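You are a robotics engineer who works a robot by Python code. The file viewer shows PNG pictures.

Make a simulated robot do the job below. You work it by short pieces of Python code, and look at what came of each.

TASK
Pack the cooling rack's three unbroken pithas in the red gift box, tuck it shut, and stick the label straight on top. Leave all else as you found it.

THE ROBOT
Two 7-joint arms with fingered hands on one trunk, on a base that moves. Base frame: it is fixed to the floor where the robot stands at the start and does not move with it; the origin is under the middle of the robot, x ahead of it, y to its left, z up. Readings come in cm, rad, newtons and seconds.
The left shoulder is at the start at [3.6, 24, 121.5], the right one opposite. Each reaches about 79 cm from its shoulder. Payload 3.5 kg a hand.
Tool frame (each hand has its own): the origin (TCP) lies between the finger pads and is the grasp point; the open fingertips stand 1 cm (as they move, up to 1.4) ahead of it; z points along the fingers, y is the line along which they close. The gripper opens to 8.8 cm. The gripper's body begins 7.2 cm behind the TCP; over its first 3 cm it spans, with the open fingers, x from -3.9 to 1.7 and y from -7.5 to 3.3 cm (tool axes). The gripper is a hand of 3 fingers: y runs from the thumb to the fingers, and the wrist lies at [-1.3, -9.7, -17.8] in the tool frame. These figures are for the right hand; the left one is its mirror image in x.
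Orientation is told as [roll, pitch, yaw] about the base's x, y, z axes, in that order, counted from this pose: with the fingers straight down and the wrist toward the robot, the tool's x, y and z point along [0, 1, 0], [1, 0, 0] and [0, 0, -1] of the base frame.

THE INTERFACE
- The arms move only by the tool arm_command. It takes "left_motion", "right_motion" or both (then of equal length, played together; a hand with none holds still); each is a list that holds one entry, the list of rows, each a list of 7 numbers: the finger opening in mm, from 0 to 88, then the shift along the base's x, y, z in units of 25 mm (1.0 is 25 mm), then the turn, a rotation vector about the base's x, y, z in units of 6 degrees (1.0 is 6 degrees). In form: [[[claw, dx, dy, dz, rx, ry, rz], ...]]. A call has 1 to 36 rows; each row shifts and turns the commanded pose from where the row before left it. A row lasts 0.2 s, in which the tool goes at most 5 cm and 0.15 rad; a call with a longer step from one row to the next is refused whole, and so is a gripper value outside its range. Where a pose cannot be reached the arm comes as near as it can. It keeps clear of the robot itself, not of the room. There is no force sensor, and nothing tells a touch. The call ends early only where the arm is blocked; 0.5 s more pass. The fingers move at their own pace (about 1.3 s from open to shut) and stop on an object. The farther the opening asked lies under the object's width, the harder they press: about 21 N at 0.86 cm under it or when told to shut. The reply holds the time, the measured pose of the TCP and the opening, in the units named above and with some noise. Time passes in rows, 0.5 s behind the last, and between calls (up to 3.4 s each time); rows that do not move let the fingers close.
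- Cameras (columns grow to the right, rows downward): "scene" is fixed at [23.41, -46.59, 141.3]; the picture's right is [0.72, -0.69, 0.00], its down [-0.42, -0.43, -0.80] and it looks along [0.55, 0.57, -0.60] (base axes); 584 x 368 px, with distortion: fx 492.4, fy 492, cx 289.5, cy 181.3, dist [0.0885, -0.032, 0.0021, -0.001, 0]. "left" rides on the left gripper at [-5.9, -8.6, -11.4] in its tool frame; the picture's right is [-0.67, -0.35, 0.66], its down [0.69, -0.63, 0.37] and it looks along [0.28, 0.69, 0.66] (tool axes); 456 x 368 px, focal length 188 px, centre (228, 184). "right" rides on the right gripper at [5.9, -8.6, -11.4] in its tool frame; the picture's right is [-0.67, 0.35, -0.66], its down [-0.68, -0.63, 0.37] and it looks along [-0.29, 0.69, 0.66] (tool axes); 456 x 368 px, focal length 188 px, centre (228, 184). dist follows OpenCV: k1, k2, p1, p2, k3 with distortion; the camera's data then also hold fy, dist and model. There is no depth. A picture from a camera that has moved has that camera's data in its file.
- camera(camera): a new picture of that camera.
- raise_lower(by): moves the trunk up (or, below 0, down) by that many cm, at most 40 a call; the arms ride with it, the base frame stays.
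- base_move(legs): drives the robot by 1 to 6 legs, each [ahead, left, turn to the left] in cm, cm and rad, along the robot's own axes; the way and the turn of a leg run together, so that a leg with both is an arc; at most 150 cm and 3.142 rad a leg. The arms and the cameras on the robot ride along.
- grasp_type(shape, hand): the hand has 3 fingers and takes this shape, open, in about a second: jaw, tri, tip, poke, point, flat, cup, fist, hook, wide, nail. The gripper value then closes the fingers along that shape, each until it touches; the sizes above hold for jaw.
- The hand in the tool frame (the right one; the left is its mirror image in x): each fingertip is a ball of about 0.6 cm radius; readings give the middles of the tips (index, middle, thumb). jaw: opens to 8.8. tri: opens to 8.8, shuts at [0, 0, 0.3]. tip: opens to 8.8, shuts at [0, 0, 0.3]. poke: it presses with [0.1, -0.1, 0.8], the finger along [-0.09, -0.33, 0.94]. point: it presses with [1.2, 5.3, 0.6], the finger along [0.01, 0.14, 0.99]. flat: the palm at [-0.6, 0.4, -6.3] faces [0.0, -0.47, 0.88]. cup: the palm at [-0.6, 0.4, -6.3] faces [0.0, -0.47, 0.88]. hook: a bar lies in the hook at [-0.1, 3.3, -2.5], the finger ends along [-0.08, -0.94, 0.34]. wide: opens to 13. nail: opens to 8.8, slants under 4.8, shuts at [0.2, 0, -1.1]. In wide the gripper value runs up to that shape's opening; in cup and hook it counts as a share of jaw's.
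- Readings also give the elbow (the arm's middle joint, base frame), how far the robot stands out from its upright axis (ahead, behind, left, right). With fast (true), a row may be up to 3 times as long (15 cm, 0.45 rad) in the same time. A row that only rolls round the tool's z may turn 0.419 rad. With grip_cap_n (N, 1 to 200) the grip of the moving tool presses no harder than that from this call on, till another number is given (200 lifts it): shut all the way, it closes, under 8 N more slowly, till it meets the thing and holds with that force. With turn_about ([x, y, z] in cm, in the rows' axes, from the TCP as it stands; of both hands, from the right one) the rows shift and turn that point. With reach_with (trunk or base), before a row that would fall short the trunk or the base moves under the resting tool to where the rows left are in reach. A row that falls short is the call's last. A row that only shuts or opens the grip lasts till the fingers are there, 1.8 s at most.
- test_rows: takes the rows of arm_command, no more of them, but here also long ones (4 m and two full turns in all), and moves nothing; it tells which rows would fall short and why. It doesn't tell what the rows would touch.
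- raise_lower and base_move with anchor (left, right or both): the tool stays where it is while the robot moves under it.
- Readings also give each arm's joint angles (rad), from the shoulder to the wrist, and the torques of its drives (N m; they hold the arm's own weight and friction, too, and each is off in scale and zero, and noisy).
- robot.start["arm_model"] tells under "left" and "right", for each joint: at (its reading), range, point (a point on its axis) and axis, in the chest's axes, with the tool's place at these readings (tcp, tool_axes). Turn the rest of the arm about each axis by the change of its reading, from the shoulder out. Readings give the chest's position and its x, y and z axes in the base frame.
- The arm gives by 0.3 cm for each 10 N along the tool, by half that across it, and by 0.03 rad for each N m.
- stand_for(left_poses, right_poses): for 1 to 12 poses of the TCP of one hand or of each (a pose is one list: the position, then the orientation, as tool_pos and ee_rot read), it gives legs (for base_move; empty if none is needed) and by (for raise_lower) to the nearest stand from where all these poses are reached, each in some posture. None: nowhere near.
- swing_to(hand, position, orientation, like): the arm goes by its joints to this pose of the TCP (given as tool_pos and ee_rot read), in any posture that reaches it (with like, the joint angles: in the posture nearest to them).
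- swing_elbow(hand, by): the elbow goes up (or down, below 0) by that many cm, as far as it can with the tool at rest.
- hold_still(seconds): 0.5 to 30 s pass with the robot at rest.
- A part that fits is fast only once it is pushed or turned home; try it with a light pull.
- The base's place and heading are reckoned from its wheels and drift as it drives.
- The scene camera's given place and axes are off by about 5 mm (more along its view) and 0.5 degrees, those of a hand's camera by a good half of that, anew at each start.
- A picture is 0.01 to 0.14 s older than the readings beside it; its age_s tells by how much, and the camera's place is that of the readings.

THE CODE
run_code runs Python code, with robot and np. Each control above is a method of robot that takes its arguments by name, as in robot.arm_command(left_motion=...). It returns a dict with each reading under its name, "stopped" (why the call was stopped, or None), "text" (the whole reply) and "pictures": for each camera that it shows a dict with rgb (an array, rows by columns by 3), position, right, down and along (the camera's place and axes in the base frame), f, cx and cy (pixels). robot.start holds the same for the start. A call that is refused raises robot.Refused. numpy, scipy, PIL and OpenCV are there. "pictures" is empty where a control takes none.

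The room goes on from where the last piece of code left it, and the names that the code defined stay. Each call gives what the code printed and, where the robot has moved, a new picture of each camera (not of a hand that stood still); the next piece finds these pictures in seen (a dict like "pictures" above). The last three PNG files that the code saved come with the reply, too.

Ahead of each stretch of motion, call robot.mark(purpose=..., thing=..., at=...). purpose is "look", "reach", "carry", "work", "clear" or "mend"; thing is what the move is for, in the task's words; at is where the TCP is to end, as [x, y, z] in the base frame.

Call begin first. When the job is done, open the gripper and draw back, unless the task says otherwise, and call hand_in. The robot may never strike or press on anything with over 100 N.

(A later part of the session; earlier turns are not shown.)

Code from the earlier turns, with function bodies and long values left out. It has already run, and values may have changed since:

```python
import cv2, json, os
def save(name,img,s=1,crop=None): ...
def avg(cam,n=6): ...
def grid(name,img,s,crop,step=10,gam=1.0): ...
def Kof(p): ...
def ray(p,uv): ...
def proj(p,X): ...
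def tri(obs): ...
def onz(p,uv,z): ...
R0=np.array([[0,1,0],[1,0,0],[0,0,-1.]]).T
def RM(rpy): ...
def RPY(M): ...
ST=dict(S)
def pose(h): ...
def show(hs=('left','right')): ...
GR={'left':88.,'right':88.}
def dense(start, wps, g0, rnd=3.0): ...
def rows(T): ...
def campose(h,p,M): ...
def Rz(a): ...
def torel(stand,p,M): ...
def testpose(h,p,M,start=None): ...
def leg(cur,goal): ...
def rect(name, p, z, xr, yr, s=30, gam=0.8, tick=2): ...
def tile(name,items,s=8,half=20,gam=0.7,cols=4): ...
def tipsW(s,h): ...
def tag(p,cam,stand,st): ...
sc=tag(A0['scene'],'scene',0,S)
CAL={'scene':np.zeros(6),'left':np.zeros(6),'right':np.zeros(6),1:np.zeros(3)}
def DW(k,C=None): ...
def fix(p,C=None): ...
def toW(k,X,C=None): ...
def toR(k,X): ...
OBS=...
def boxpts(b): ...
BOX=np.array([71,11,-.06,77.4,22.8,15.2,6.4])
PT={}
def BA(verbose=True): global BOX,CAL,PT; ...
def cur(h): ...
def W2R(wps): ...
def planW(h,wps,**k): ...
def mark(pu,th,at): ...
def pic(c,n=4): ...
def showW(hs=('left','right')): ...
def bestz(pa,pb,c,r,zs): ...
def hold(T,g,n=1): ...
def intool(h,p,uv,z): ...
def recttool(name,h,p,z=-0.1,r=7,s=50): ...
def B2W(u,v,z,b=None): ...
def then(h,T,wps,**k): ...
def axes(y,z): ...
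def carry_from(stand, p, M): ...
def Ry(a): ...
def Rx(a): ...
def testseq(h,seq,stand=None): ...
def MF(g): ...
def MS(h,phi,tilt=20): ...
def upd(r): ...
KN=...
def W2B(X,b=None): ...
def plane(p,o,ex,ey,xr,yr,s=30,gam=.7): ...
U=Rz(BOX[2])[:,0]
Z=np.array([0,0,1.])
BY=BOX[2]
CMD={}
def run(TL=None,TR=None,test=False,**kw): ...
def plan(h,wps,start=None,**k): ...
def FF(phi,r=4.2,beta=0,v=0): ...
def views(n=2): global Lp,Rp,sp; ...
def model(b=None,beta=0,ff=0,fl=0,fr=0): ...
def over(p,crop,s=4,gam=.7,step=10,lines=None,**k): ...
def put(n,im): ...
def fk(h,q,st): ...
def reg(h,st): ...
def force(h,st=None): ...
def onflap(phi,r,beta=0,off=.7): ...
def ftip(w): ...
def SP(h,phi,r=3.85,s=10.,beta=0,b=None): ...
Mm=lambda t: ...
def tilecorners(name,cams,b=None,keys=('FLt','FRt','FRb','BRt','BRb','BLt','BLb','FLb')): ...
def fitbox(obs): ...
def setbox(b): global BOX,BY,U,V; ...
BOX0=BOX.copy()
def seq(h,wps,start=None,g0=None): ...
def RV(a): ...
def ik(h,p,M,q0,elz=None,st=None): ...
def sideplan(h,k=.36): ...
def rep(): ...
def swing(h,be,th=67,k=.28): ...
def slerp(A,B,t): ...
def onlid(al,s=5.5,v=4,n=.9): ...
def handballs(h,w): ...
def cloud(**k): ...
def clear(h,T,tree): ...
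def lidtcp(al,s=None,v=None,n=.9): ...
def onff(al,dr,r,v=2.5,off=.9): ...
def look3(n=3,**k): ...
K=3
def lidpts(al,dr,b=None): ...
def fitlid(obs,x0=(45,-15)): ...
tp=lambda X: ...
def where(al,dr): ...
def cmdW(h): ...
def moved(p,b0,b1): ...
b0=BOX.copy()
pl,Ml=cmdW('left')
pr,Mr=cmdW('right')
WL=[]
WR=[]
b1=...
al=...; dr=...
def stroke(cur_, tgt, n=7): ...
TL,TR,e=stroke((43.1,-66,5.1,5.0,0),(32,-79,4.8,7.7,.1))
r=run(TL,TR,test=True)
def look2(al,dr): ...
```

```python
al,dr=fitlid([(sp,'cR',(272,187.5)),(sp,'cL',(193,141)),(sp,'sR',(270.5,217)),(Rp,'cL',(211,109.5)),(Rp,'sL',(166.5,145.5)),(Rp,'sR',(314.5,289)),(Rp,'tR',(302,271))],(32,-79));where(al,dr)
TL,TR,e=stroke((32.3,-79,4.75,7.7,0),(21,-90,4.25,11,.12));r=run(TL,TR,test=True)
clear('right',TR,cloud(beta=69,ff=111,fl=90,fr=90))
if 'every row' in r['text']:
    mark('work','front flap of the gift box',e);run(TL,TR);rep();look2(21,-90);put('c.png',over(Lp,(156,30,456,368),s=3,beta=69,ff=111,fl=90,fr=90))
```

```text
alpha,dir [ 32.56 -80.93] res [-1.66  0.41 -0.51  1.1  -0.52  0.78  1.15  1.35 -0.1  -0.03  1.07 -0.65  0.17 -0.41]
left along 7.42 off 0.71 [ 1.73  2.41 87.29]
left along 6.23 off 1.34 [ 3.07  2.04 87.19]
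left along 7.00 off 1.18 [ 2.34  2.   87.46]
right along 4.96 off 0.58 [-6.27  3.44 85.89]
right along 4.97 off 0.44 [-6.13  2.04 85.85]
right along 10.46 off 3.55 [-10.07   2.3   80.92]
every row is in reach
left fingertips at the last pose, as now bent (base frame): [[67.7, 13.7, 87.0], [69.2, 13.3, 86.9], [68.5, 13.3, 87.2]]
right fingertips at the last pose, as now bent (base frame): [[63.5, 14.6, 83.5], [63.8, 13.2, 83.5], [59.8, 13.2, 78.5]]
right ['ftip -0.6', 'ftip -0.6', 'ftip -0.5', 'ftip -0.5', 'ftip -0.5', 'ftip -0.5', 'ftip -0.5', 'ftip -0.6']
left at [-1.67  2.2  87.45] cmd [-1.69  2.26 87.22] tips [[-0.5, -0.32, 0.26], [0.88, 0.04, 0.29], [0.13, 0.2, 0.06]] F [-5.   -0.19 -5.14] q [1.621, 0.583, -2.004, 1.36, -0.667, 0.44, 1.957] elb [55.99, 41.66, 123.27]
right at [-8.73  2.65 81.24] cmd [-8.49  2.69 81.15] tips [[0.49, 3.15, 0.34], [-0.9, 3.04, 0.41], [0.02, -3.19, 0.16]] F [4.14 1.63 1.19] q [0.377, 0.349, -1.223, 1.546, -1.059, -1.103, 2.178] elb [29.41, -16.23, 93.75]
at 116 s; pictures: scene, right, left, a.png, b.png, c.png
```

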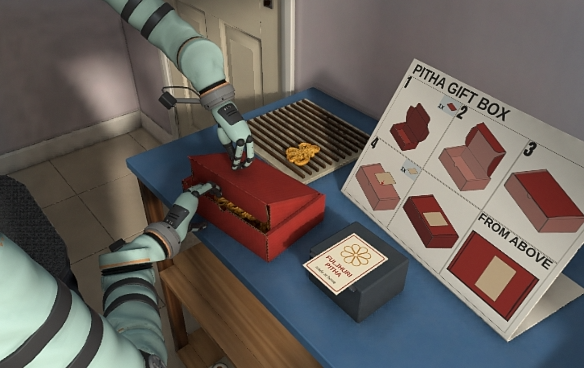

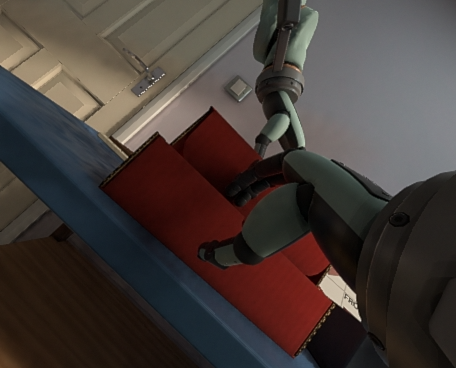

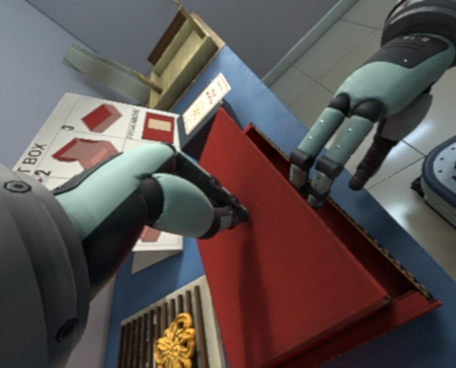

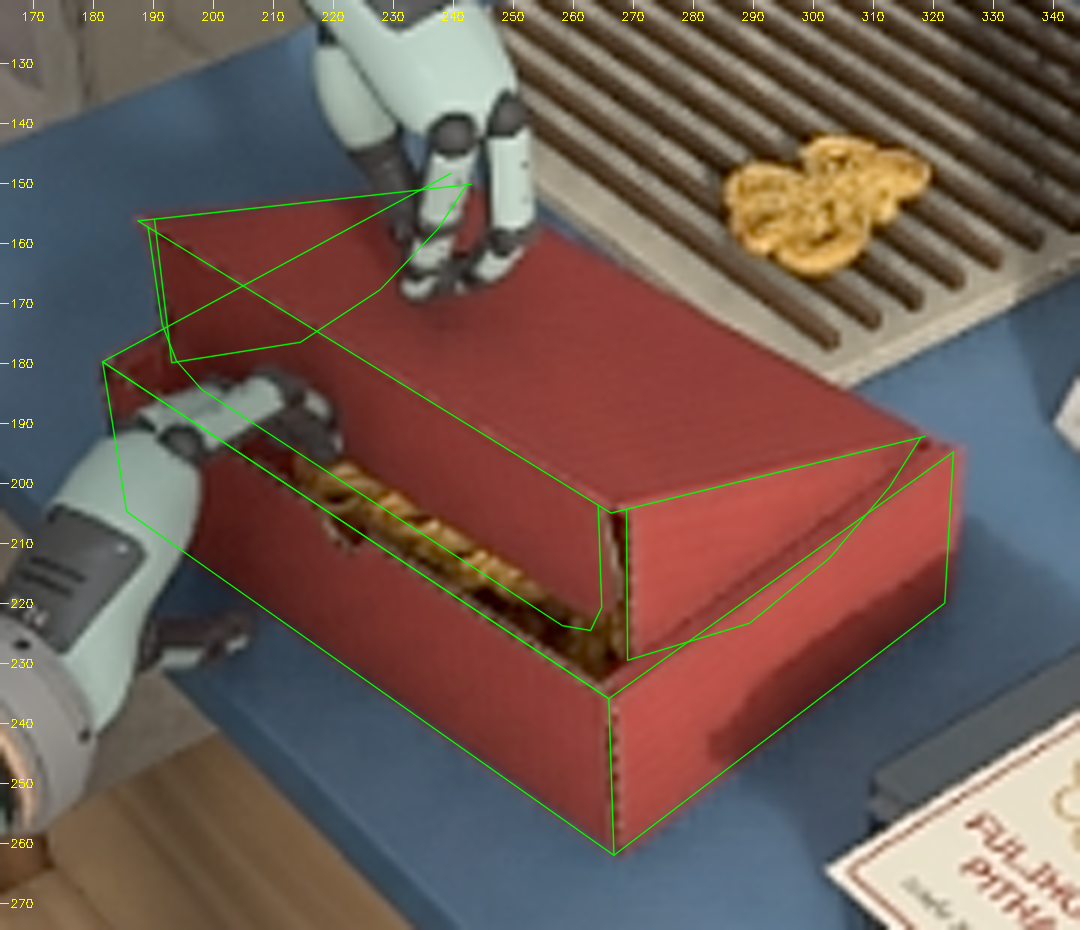

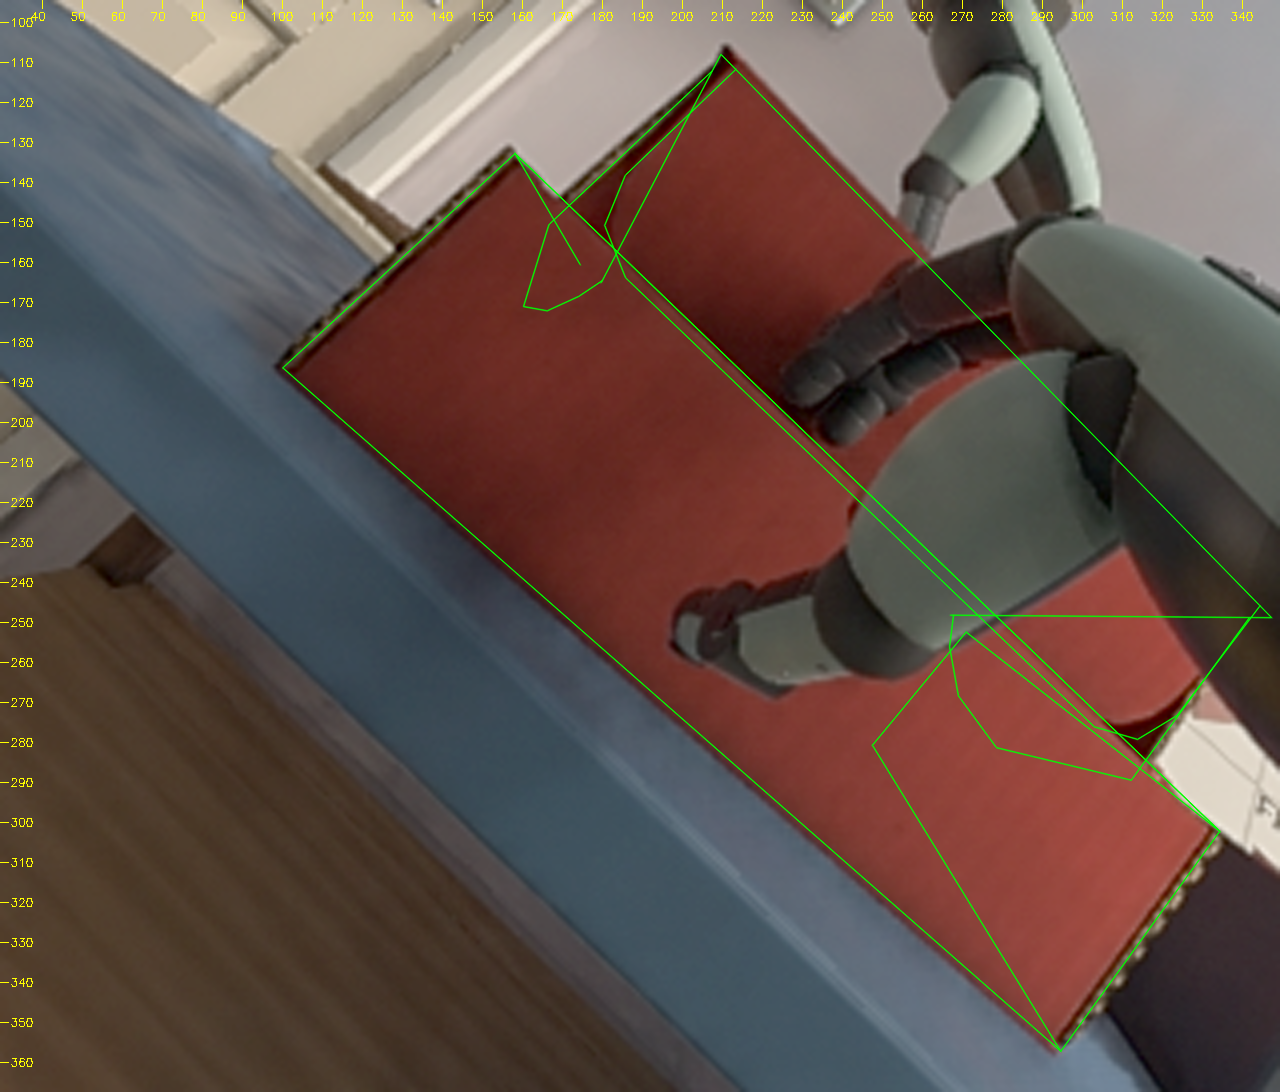

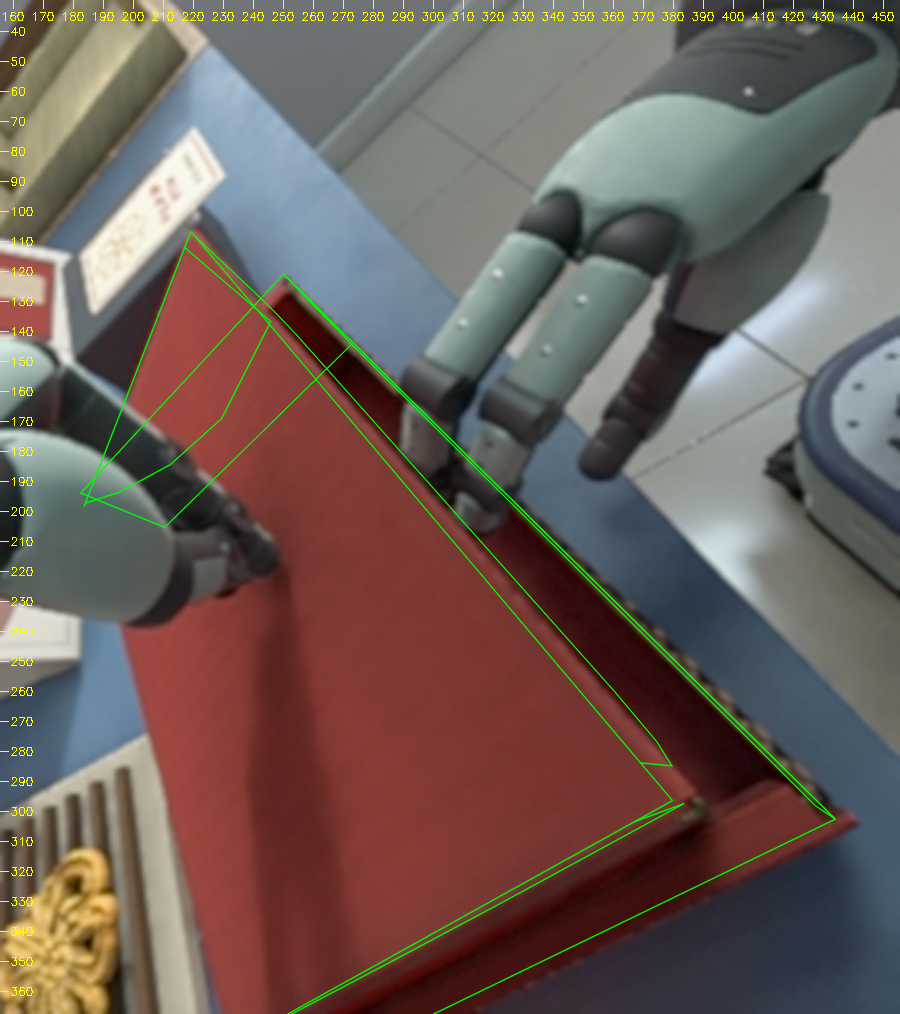

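```python
TL,TR,e=stroke((21.2,-91,4.3,11,0),(15,-88.5,2.8,11.3,.1),n=5)
pr2=e;Mr=cmdW('right')[1]
TR=then('right',TR,[(pr2-1*U+.1*Z,Mr,50),(pr2-3*U+.5*Z,Mr,50)],v=.9,rnd=0)
r=run(TL,TR,test=True)
if 'every row' in r['text']:
    mark('work','front flap of the gift box',e);run(TL,TR);rep();look2(15,-87);put('c.png',over(Lp,(156,30,456,368),s=3,beta=75,ff=102,fl=90,fr=90))
```

```text
every row is in reach
left fingertips at the last pose, as now bent (base frame): [[67.0, 13.7, 85.9], [68.4, 13.4, 85.8], [67.7, 13.2, 86.1]]
right fingertips at the last pose, as now bent (base frame): [[59.8, 14.4, 84.0], [60.1, 13.0, 83.9], [56.1, 13.1, 79.1]]
left at [-2.64  2.15 86.21] cmd [-2.47  2.26 86.1 ] tips [[-0.5, -0.32, 0.26], [0.88, 0.04, 0.29], [0.13, 0.2, 0.06]] F [-1.52 -0.05 -3.01] q [1.607, 0.574, -2.018, 1.381, -0.665, 0.398, 1.97] elb [56.02, 41.62, 122.31]
right at [-12.2    2.8   81.71] cmd [-12.13   2.69  81.66] tips [[0.49, 3.15, 0.34], [-1.04, 3.09, 0.25], [0.02, -3.19, 0.16]] F [ 0.15  0.79 -0.44] q [0.312, 0.387, -1.257, 1.658, -1.059, -1.159, 2.142] elb [27.4, -17.44, 93.39]
at 121 s; pictures: scene, right, left, a.png, b.png, c.png
```

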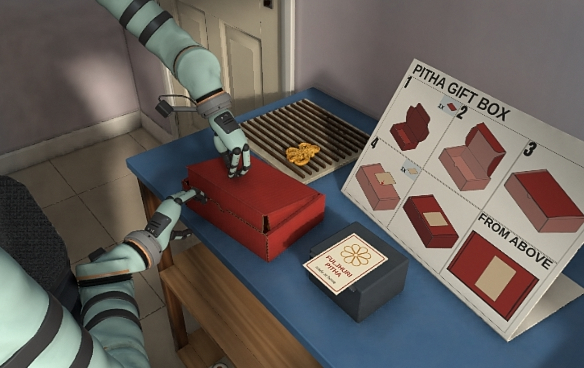

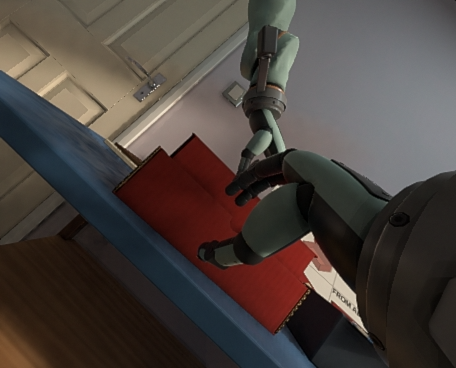

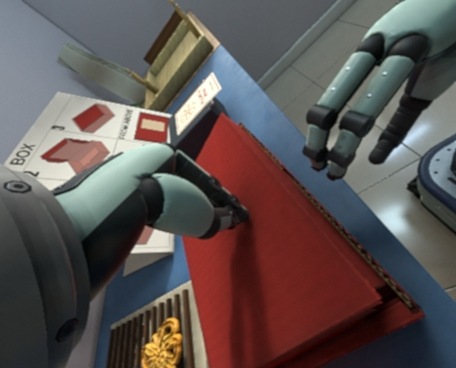

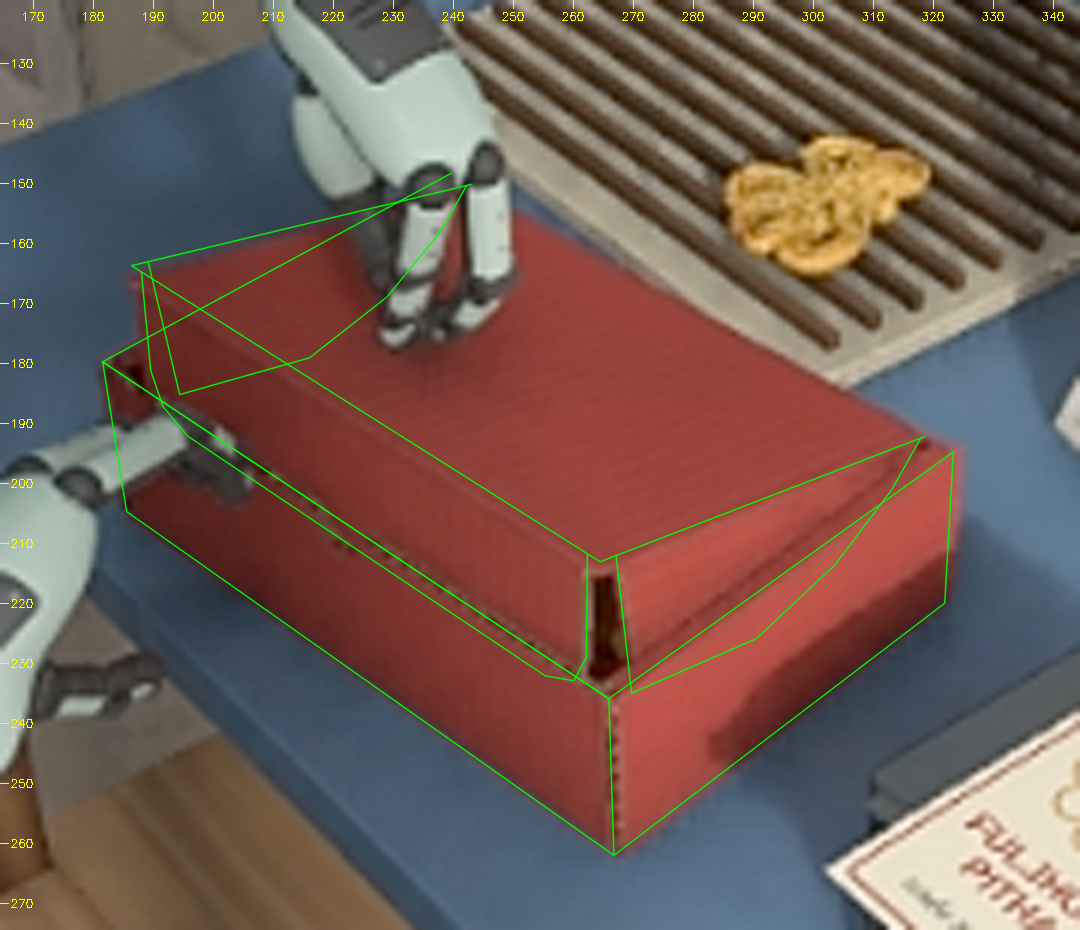

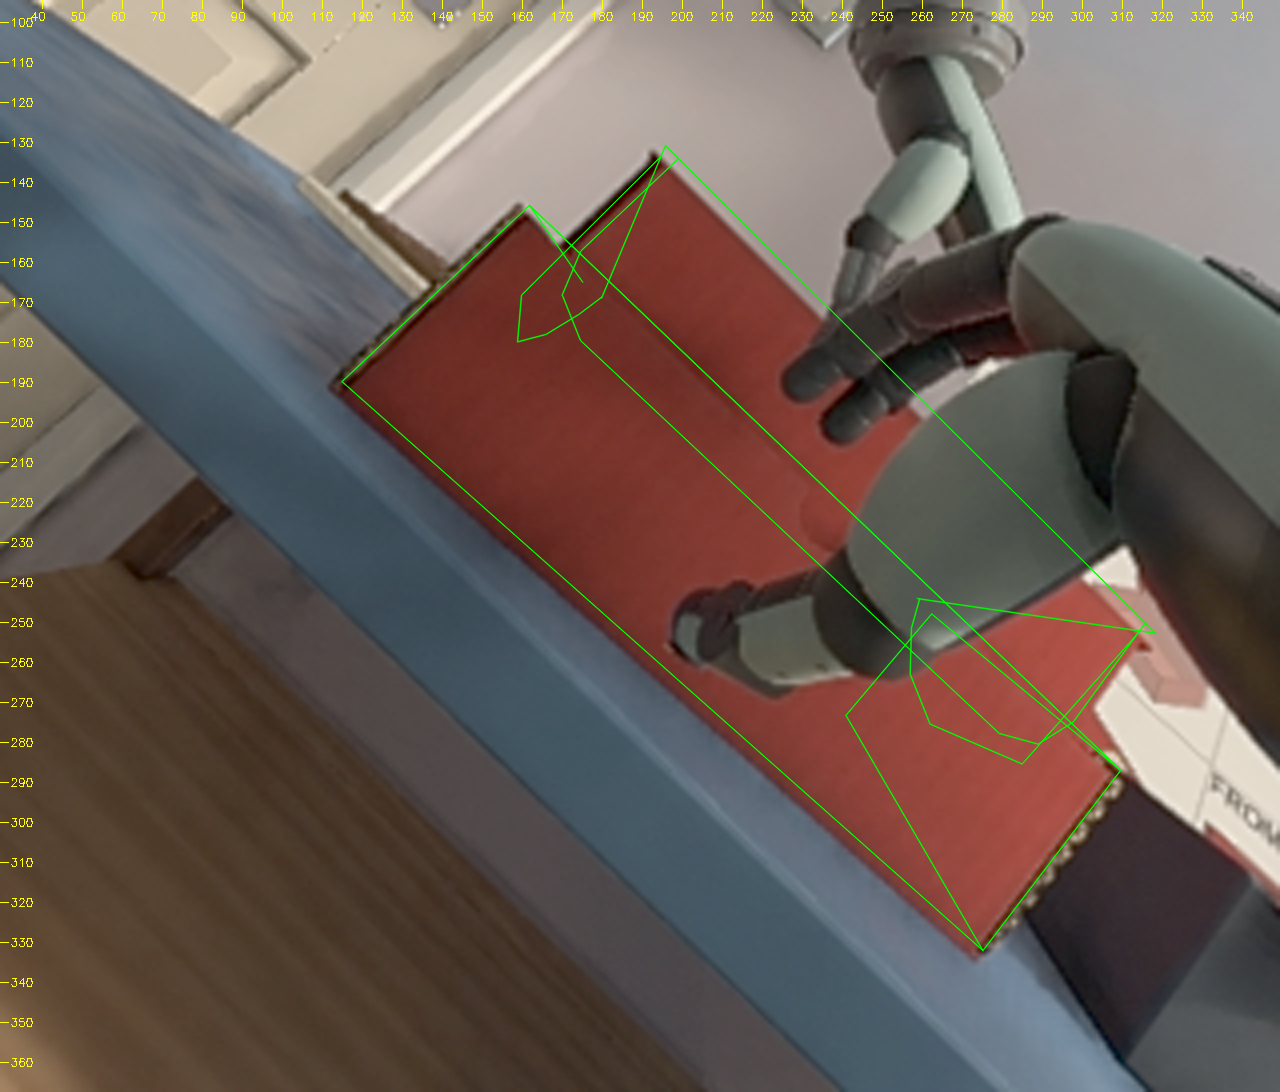

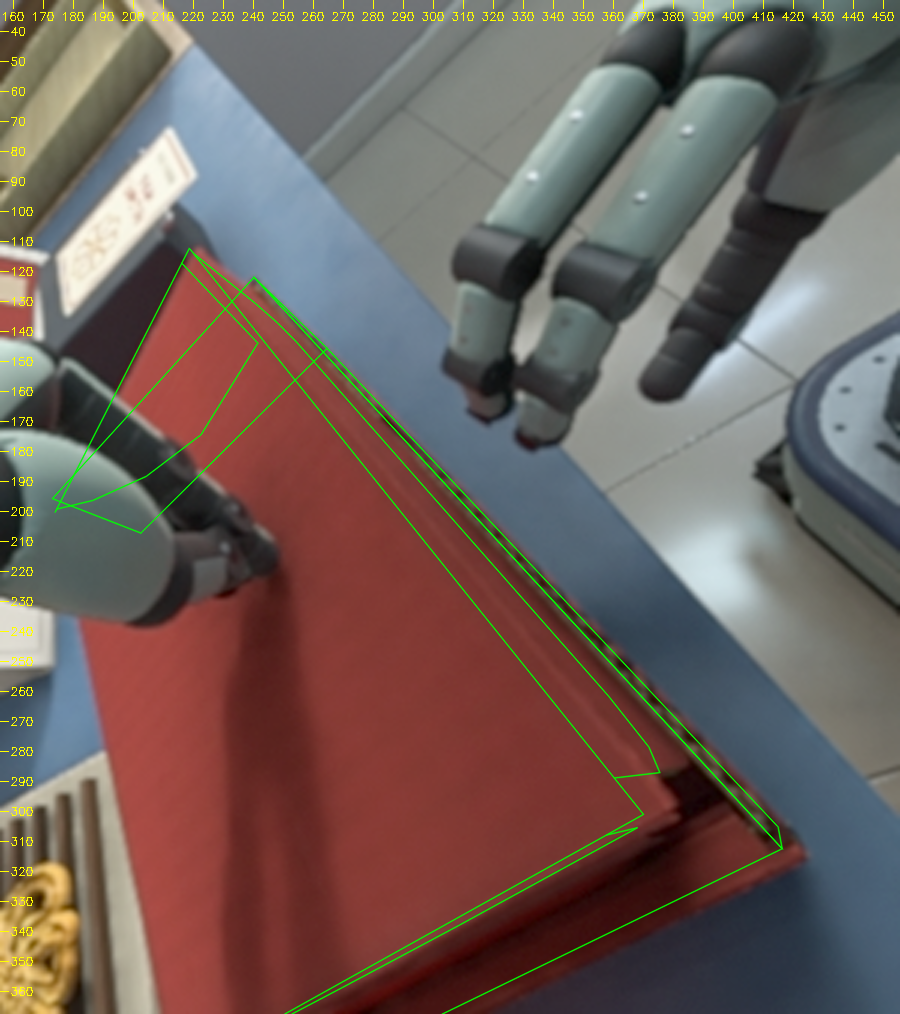

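```python
LB=np.array([PT[k] for k in('labFL','labFR','labBR','labBL')]);lu=(LB[2]+LB[3]-LB[0]-LB[1]);lu[2]=0;lu/=np.linalg.norm(lu);LY=np.arctan2(lu[1],lu[0]);LF=(LB[0]+LB[1])/2
MG=Rz(LY)@Ry(-np.radians(87))@R0;print(LF,LY)
pl,Ml=cmdW('left');pr,Mr=cmdW('right')
WL=[(pl+onlid(a,11.3)-onlid(14,11.3),Ml,0) for a in(12.5,10.5,8.5,6.5,4.5,2.5,1,0)]
TL=seq('left',WL)
TR=planW('right',[(pr-1.5*U+[0,-7,1],slerp(Mr,MG,.25),45),(LF-4*lu,MG,30)],v=3,rnd=3)
clear('right',TR,cloud(beta=80,ff=100,fl=90,fr=90))
r=run(TL,TR,test=True)
if 'every row' in r['text']:
    mark('work','lid of the gift box',WL[-1][0]);run(TL,TR);rep();views(4)
    k=dict(beta=90,ff=90,fl=90,fr=90);grid('a.png',sp['rgb'],5,(165,130,420,330),gam=.7);grid('b.png',Rp['rgb'],3,(0,0,456,368),20,gam=.7);put('c.png',over(Lp,(156,30,456,368),s=3,**k))
```

```text
[ 62.4  -13.33  83.36] -0.08677908877310522
right ['ftip 2.0', 'ftip 2.5', 'ftip 3.5', 'ftip 4.3', 'ftip 4.8', 'ftip 4.9', 'ftip 5.0', 'ftip 6.0', 'ftip 7.8', 'ftip 10.1', 'ftip 12.0', 'ftip 12.9']
right hand would fall short: row 10 (row 10: joint 7 at its end (1 is at the shoulder); short by 2.1 cm and 0.052 rad; another posture of the arm reaches the last pose; with reach_with the robot looks for a place from which the rows are in reach)
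left fingertips at the last pose, as now bent (base frame): [[66.4, 13.7, 83.2], [67.8, 13.4, 83.1], [67.1, 13.2, 83.4]]
right fingertips at the last pose, as now bent (base frame): [[58.4, -13.0, 86.5], [58.3, -14.5, 86.5], [57.9, -13.5, 80.2]]
at 123 s; pictures: scene
```

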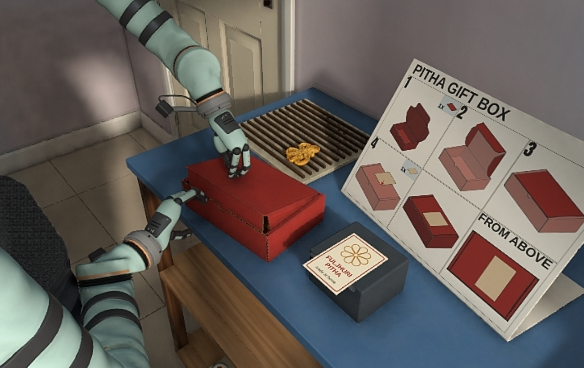

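```python
for g,yw in[(87,0),(80,0),(75,0),(87,-15),(87,15),(87,30),(80,15),(80,-15),(87,-30)]:
    MG=Rz(LY+np.radians(yw))@Ry(-np.radians(g))@R0
    MPl=Rz(BY)@Ry(np.radians(15))@Rz(-LY)@MG
    TR=planW('right',[(pr-1.5*U+[0,-7,1],slerp(Mr,MG,.25),45),(LF-4*lu,MG,30),(LF+.7*lu,MG,30),(LF+[0,0,5],MG,0),(B2W(-5,0,89),MPl,0),(B2W(-5,0,85.7),MPl,0)],v=4,w=.14,rnd=1)
    print(g,yw,len(TR),robot.test_rows(right_motion=[rows(TR)])['text'].split('\n')[0][:200])
```

```text
87 0 19 right hand would fall short: row 7, 8 (row 7: joint 7 at its end (1 is at the shoulder); short by 0.9 cm and 0.035 rad; another posture of the arm reaches the last pose; with reach_with the robot look
80 0 19 every row is in reach
75 0 19 every row is in reach
87 -15 19 every row is in reach
87 15 19 right hand would fall short: row 6, 7, 8 (row 6: joint 7 at its end (1 is at the shoulder); short by 1.6 cm and 0.035 rad; another posture of the arm reaches the last pose; with reach_with the robot l
87 30 19 right hand would fall short: row 6, 7, 8 (row 6: joint 7 at its end (1 is at the shoulder); short by 3.9 cm and 0.122 rad; another posture of the arm reaches the last pose; with reach_with the robot l
80 15 19 right hand would fall short: row 7, 8 (row 7: joint 7 at its end (1 is at the shoulder); short by 2.7 cm and 0.052 rad; another posture of the arm reaches the last pose; with reach_with the robot look
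80 -15 19 every row is in reach
87 -30 19 every row is in reach
at 126 s; pictures: scene
```

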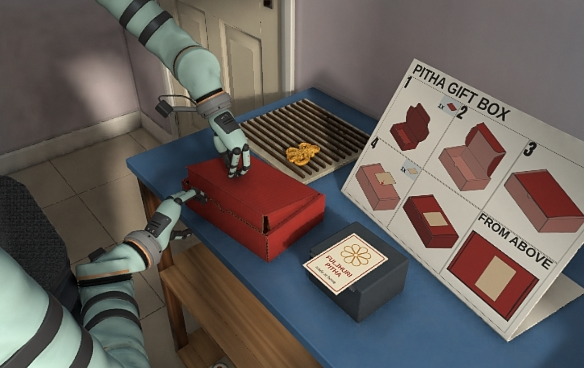

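```python
MG=Rz(LY)@Ry(-np.radians(78))@R0
TR=planW('right',[(pr-1.5*U+[0,-7,1],slerp(Mr,MG,.25),45),(LF-4*lu+[0,0,.6],MG,30)],v=3,rnd=3)
r=run(TL,TR,test=True)
if 'every row' in r['text']:
    mark('work','lid of the gift box',WL[-1][0]);run(TL,TR);rep();views(4)
    k=dict(beta=90,ff=90,fl=90,fr=90);grid('a.png',sp['rgb'],5,(165,130,420,330),gam=.7);grid('b.png',Rp['rgb'],3,(0,0,456,368),20,gam=.7);put('c.png',over(Lp,(156,30,456,368),s=3,**k))
```

```text
every row is in reach
left fingertips at the last pose, as now bent (base frame): [[66.4, 13.7, 83.2], [67.8, 13.4, 83.1], [67.1, 13.3, 83.4]]
right fingertips at the last pose, as now bent (base frame): [[58.9, -13.1, 87.0], [58.7, -14.6, 87.0], [57.4, -13.5, 80.8]]
left at [-3.34  2.22 83.47] cmd [-3.02  2.26 83.39] tips [[-0.5, -0.32, 0.26], [0.94, 0.09, 0.21], [0.18, 0.12, -0.07]] F [-0.51  0.1  -3.54] q [1.546, 0.546, -2.016, 1.346, -0.667, 0.367, 1.95] elb [55.98, 41.47, 120.57]
right at [-13.46 -24.18  84.1 ] cmd [-13.33 -24.22  83.96] tips [[0.45, 2.08, 0.33], [-0.87, 2.01, 0.24], [-0.01, -2.28, 0.27]] F [ 0.84  0.89 -1.07] q [0.124, 0.73, -1.002, 1.499, -1.405, -1.573, 2.943] elb [21.31, -26.26, 97.35]
at 129 s; pictures: scene, right, left, a.png, b.png, c.png
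```

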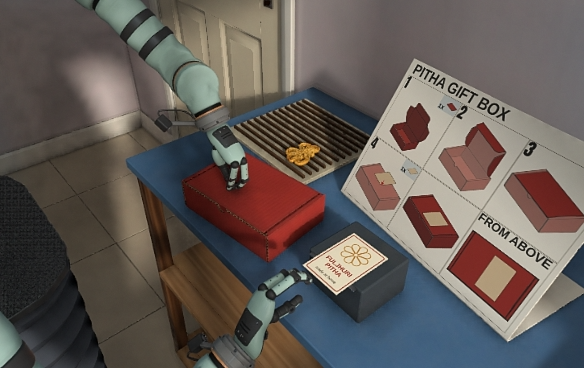

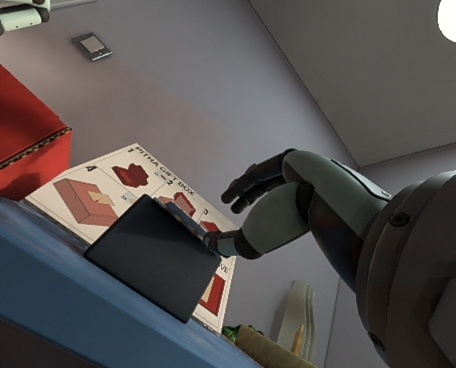

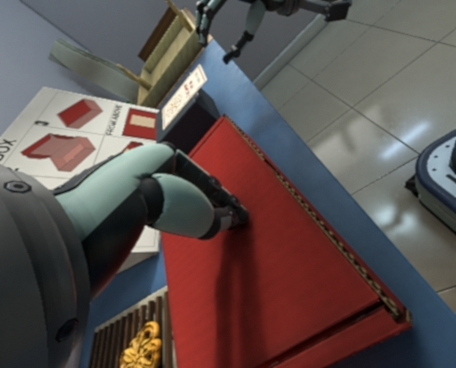

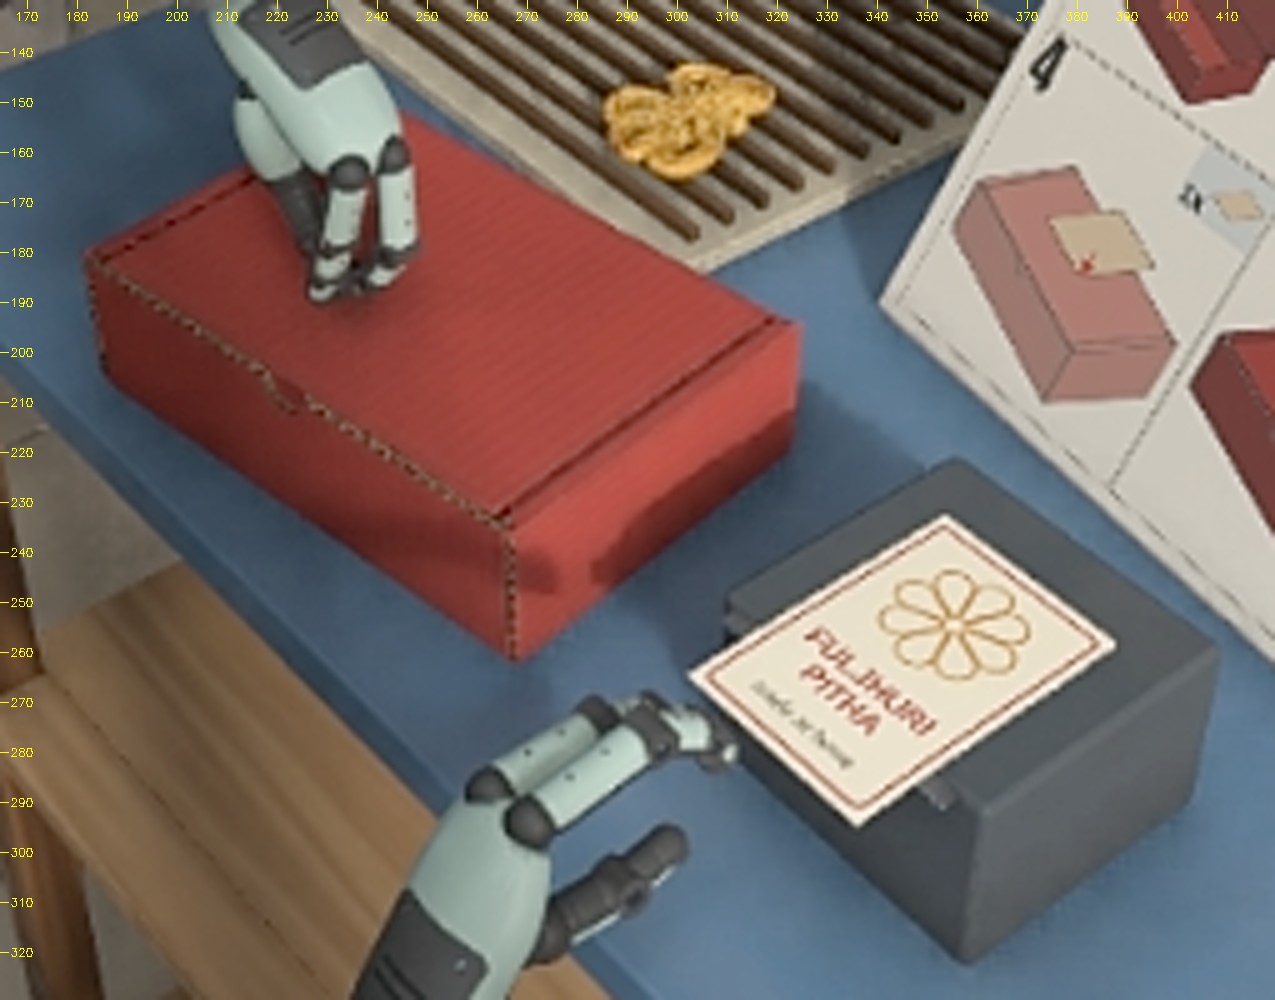

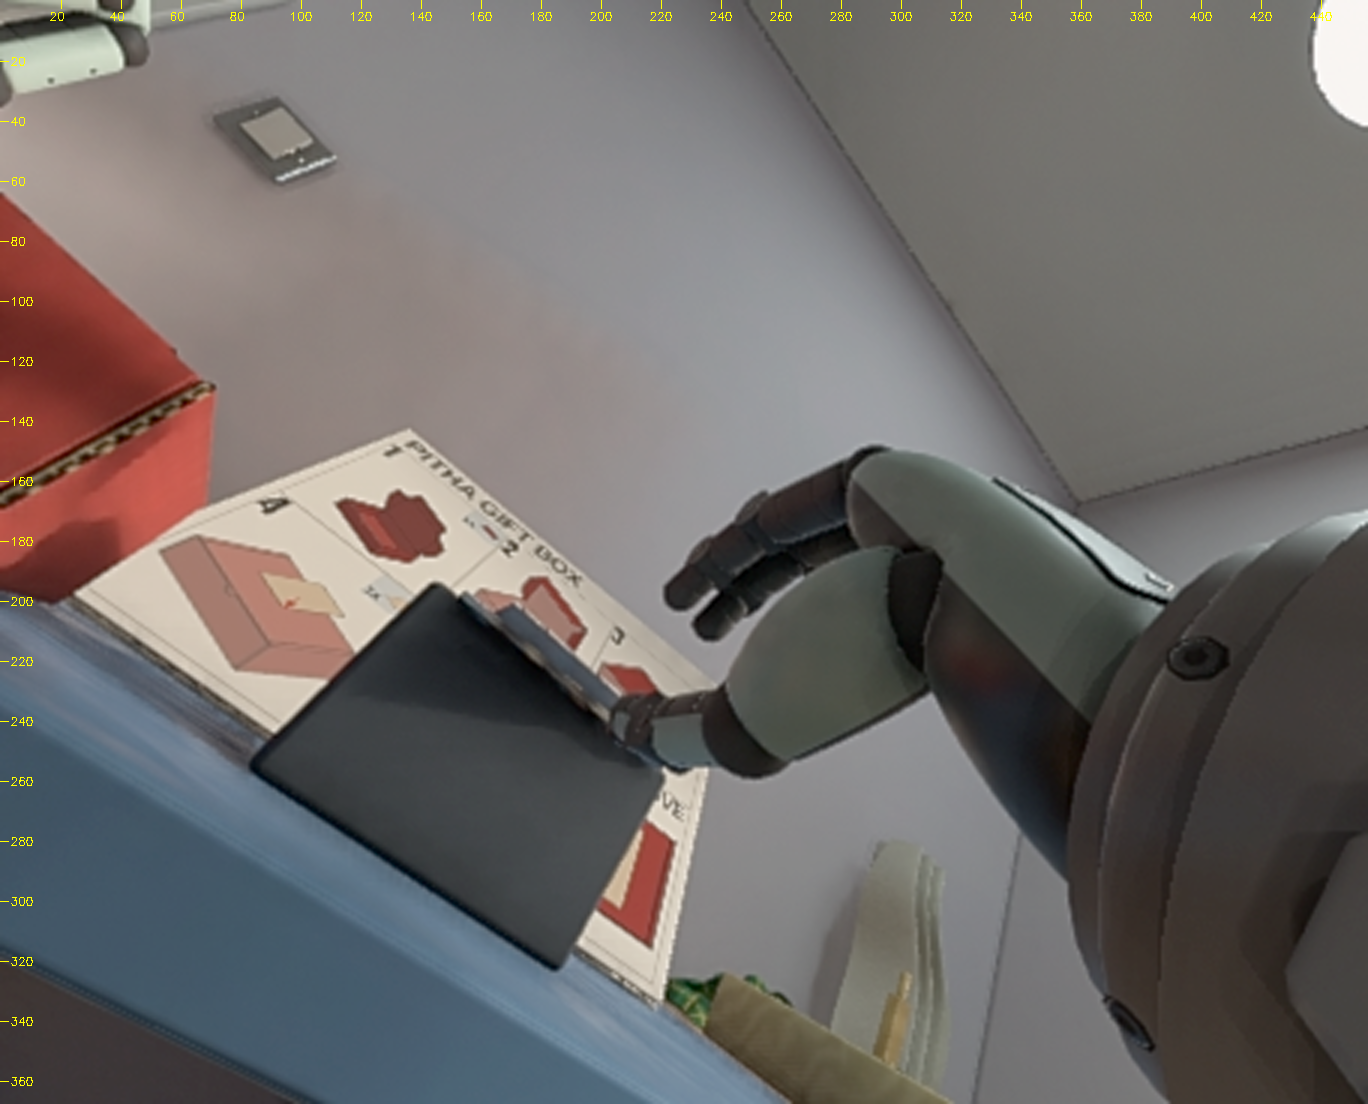

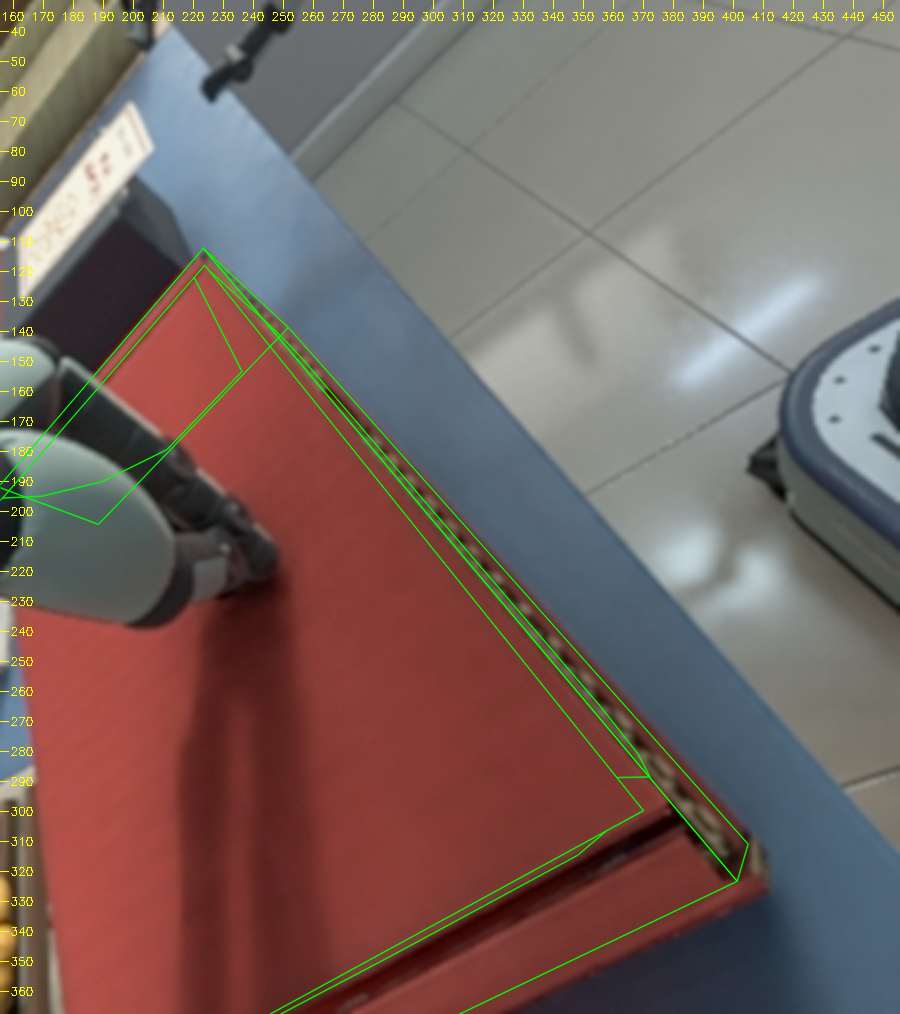

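```python
S30=dict(ST);R30,L30,s30=Rp,Lp,sp
OBS['dispFLb'].append((R30,(83,255)));OBS['dispFRb'].append((R30,(186,323)));OBS['boardBL'].append((R30,(25,197)));OBS['boardTL'].append((R30,(136.5,142.7)));OBS['boardBR'].append((R30,(218,337)))
OBS['labFL']+=[(R30,(171.3,201)),(L30,(207,79))];OBS['labFR'].append((L30,(199,63)))
tr_=tipsW(S30,'right');tl_=tipsW(S30,'left')
KN+=[(s30,3,tr_[1],(308,280.5)),(s30,3,tr_[2],(298,298.3)),(s30,3,tl_[0],(229,187)),(R30,3,tr_[0],(226.5,197.7)),(R30,3,tr_[1],(236.5,208))]
Bnow=BOX.copy();BOX=BOX0.copy();BA(verbose=False);BOX0=BOX.copy();print(CAL,BOX0)
Bnow[3:]=BOX0[3:];setbox(Bnow)
for k in('labFL','labFR','labBR','labBL','dispFLb','dispFRb','boardBL','boardTL'):print(k,PT[k],[np.round(proj(fix(p),PT[k])[0]-u,1).tolist() for p,u in OBS[k]])
print([np.round(proj(fix(p),toW(s,X))[0]-u,1).tolist() for p,s,X,u in KN[-5:]])
print(cur('right')[0],cmdW('right')[0],cur('left')[0],cmdW('left')[0])
tile('a.png',[(R30,(178,208)),(L30,(200,75))],s=12,half=28,gam=.6,cols=2)
src=np.float32([[473,230.5],[539,279.5],[507.5,321],[447.3,268.5]]);Hh=cv2.getPerspectiveTransform(src,np.float32([[100,100],[100+23.2*30,100],[100+23.2*30,100+15.3*30],[100,100+15.3*30]]))
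put('b.png',cv2.warpPerspective(sc['rgb'],Hh,(900,660),flags=cv2.INTER_CUBIC))
```

```text
{'scene': array([-0.06,  0.12, -0.38, -0.01,  0.  , -0.01]), 'left': array([ 0.18, -0.12,  0.15,  0.  , -0.  , -0.01]), 'right': array([ 0.19, -0.4 , -0.4 ,  0.01, -0.  , -0.  ]), 1: array([0.3 , 0.49, 0.01]), 2: array([0.71, 0.35, 0.  ]), 3: array([0.42, 0.21, 0.01])} [71.94 11.33 -0.08 76.29 23.21 15.3   6.35]
labFL [62.68 -9.54 83.43] [[-0.4, -0.0], [0.3, 0.3], [0.5, -0.6], [-1.1, 0.2], [0.0, -0.6]]
labFR [ 62.07 -17.22  83.41] [[0.0, 0.1], [0.1, -0.9], [0.7, -0.1]]
labBR [ 73.38 -18.17  83.54] [[0.0, -0.2], [-0.0, 0.2], [0.0, 0.0]]
labBL [ 74.04 -10.53  83.64] [[-0.1, -0.5], [-0.3, 0.4], [0.1, -0.1], [0.1, 0.0]]
dispFLb [66.23 -7.85 76.27] [[-0.2, 0.4], [-0.8, 0.2], [-0.4, 0.8], [1.1, 0.1]]
dispFRb [ 65.25 -19.45  76.23] [[-0.0, -0.1], [0.1, -0.0], [-0.0, 0.0]]
boardBL [88.39  3.34 76.21] [[2.2, 1.7], [-0.5, -0.3], [-0.2, -0.9], [-7.7, -0.9]]
boardTL [102.89   0.61 102.63] [[0.2, -0.6], [-0.2, 0.3], [0.3, 0.4], [0.3, 0.4]]
[[-1.0, 0.1], [0.2, 0.8], [-1.4, 0.7], [-0.0, 1.0], [-0.2, 0.3]]
[ 58.58 -12.98  84.1 ] [ 58.71 -13.01  83.96] [67.27 13.93 83.47] [67.59 13.99 83.39]
at 129 s; pictures: a.png, b.png
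```

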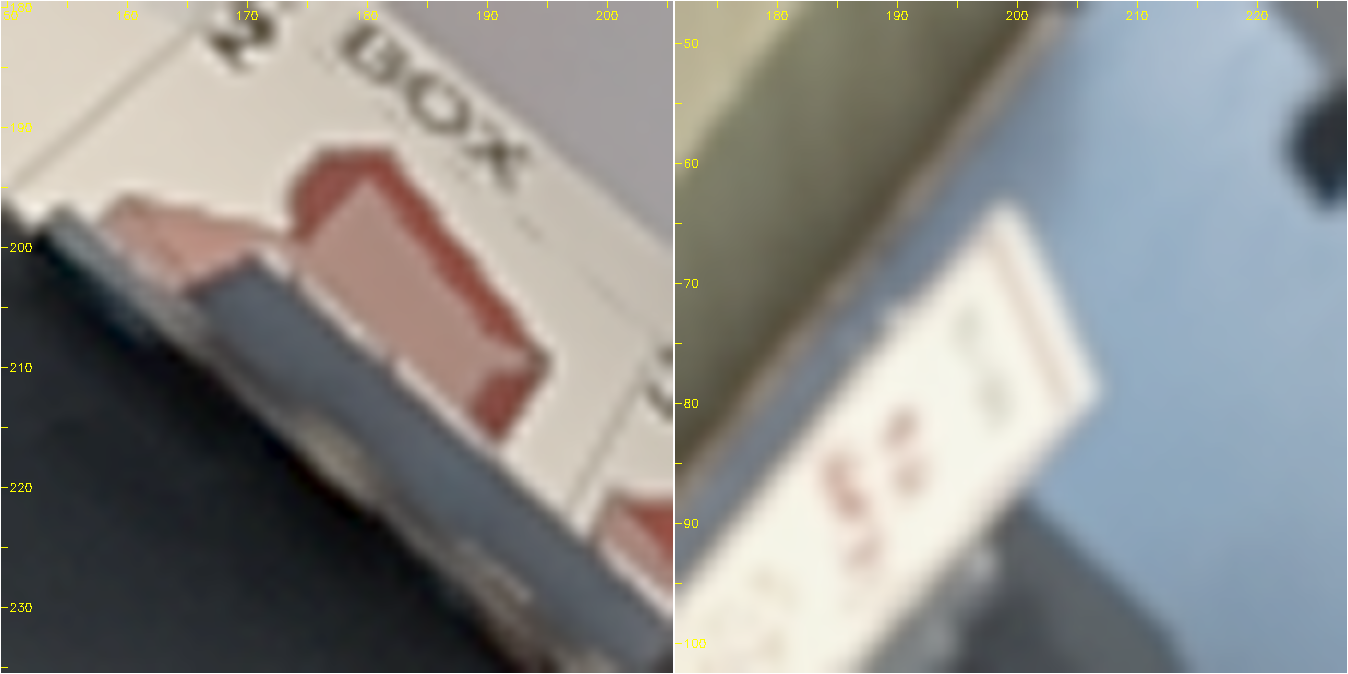

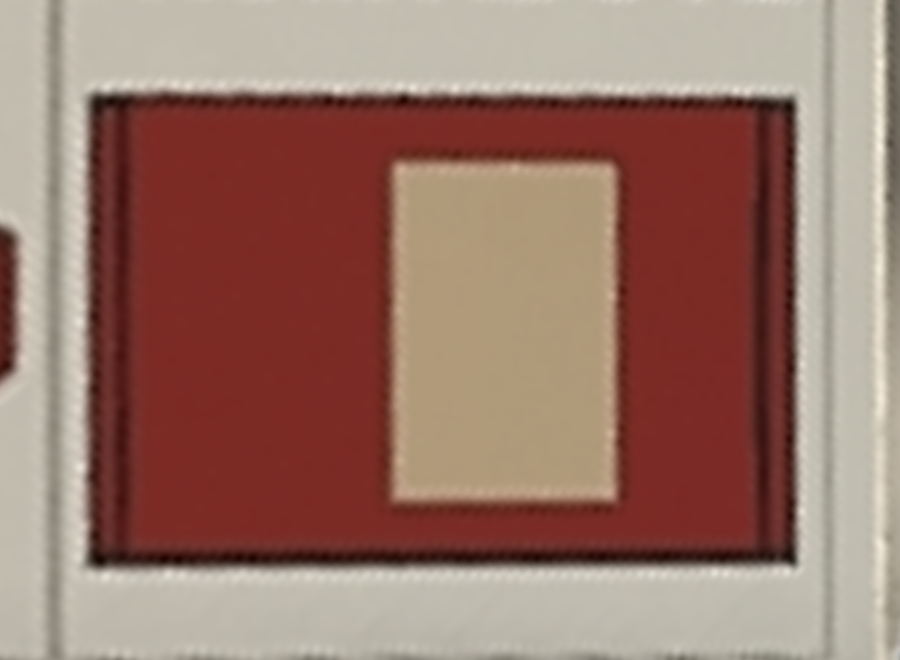

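```python
OBS['boardBL'].pop();Bnow=BOX.copy();BOX=BOX0.copy();BA(verbose=False);BOX0=BOX.copy();Bnow[3:]=BOX0[3:];setbox(Bnow);print(CAL[3],PT['labFL'],PT['labFR'])
ex=PT['boardBR']-PT['boardBL'];Wb=np.linalg.norm(ex);ex/=Wb;ey=PT['boardTL']-PT['boardBL'];ey-=ex*(ex@ey);Hb=np.linalg.norm(ey);ey/=Hb
put('a.png',plane(fix(sc),PT['boardBL'],ex,ey,(-1,Wb+1),(-1,17),s=32,gam=.8))
```

```text
[0.63 0.43 0.  ] [62.68 -9.54 83.41] [ 62.05 -17.21  83.39]
at 129 s; pictures: a.png
```

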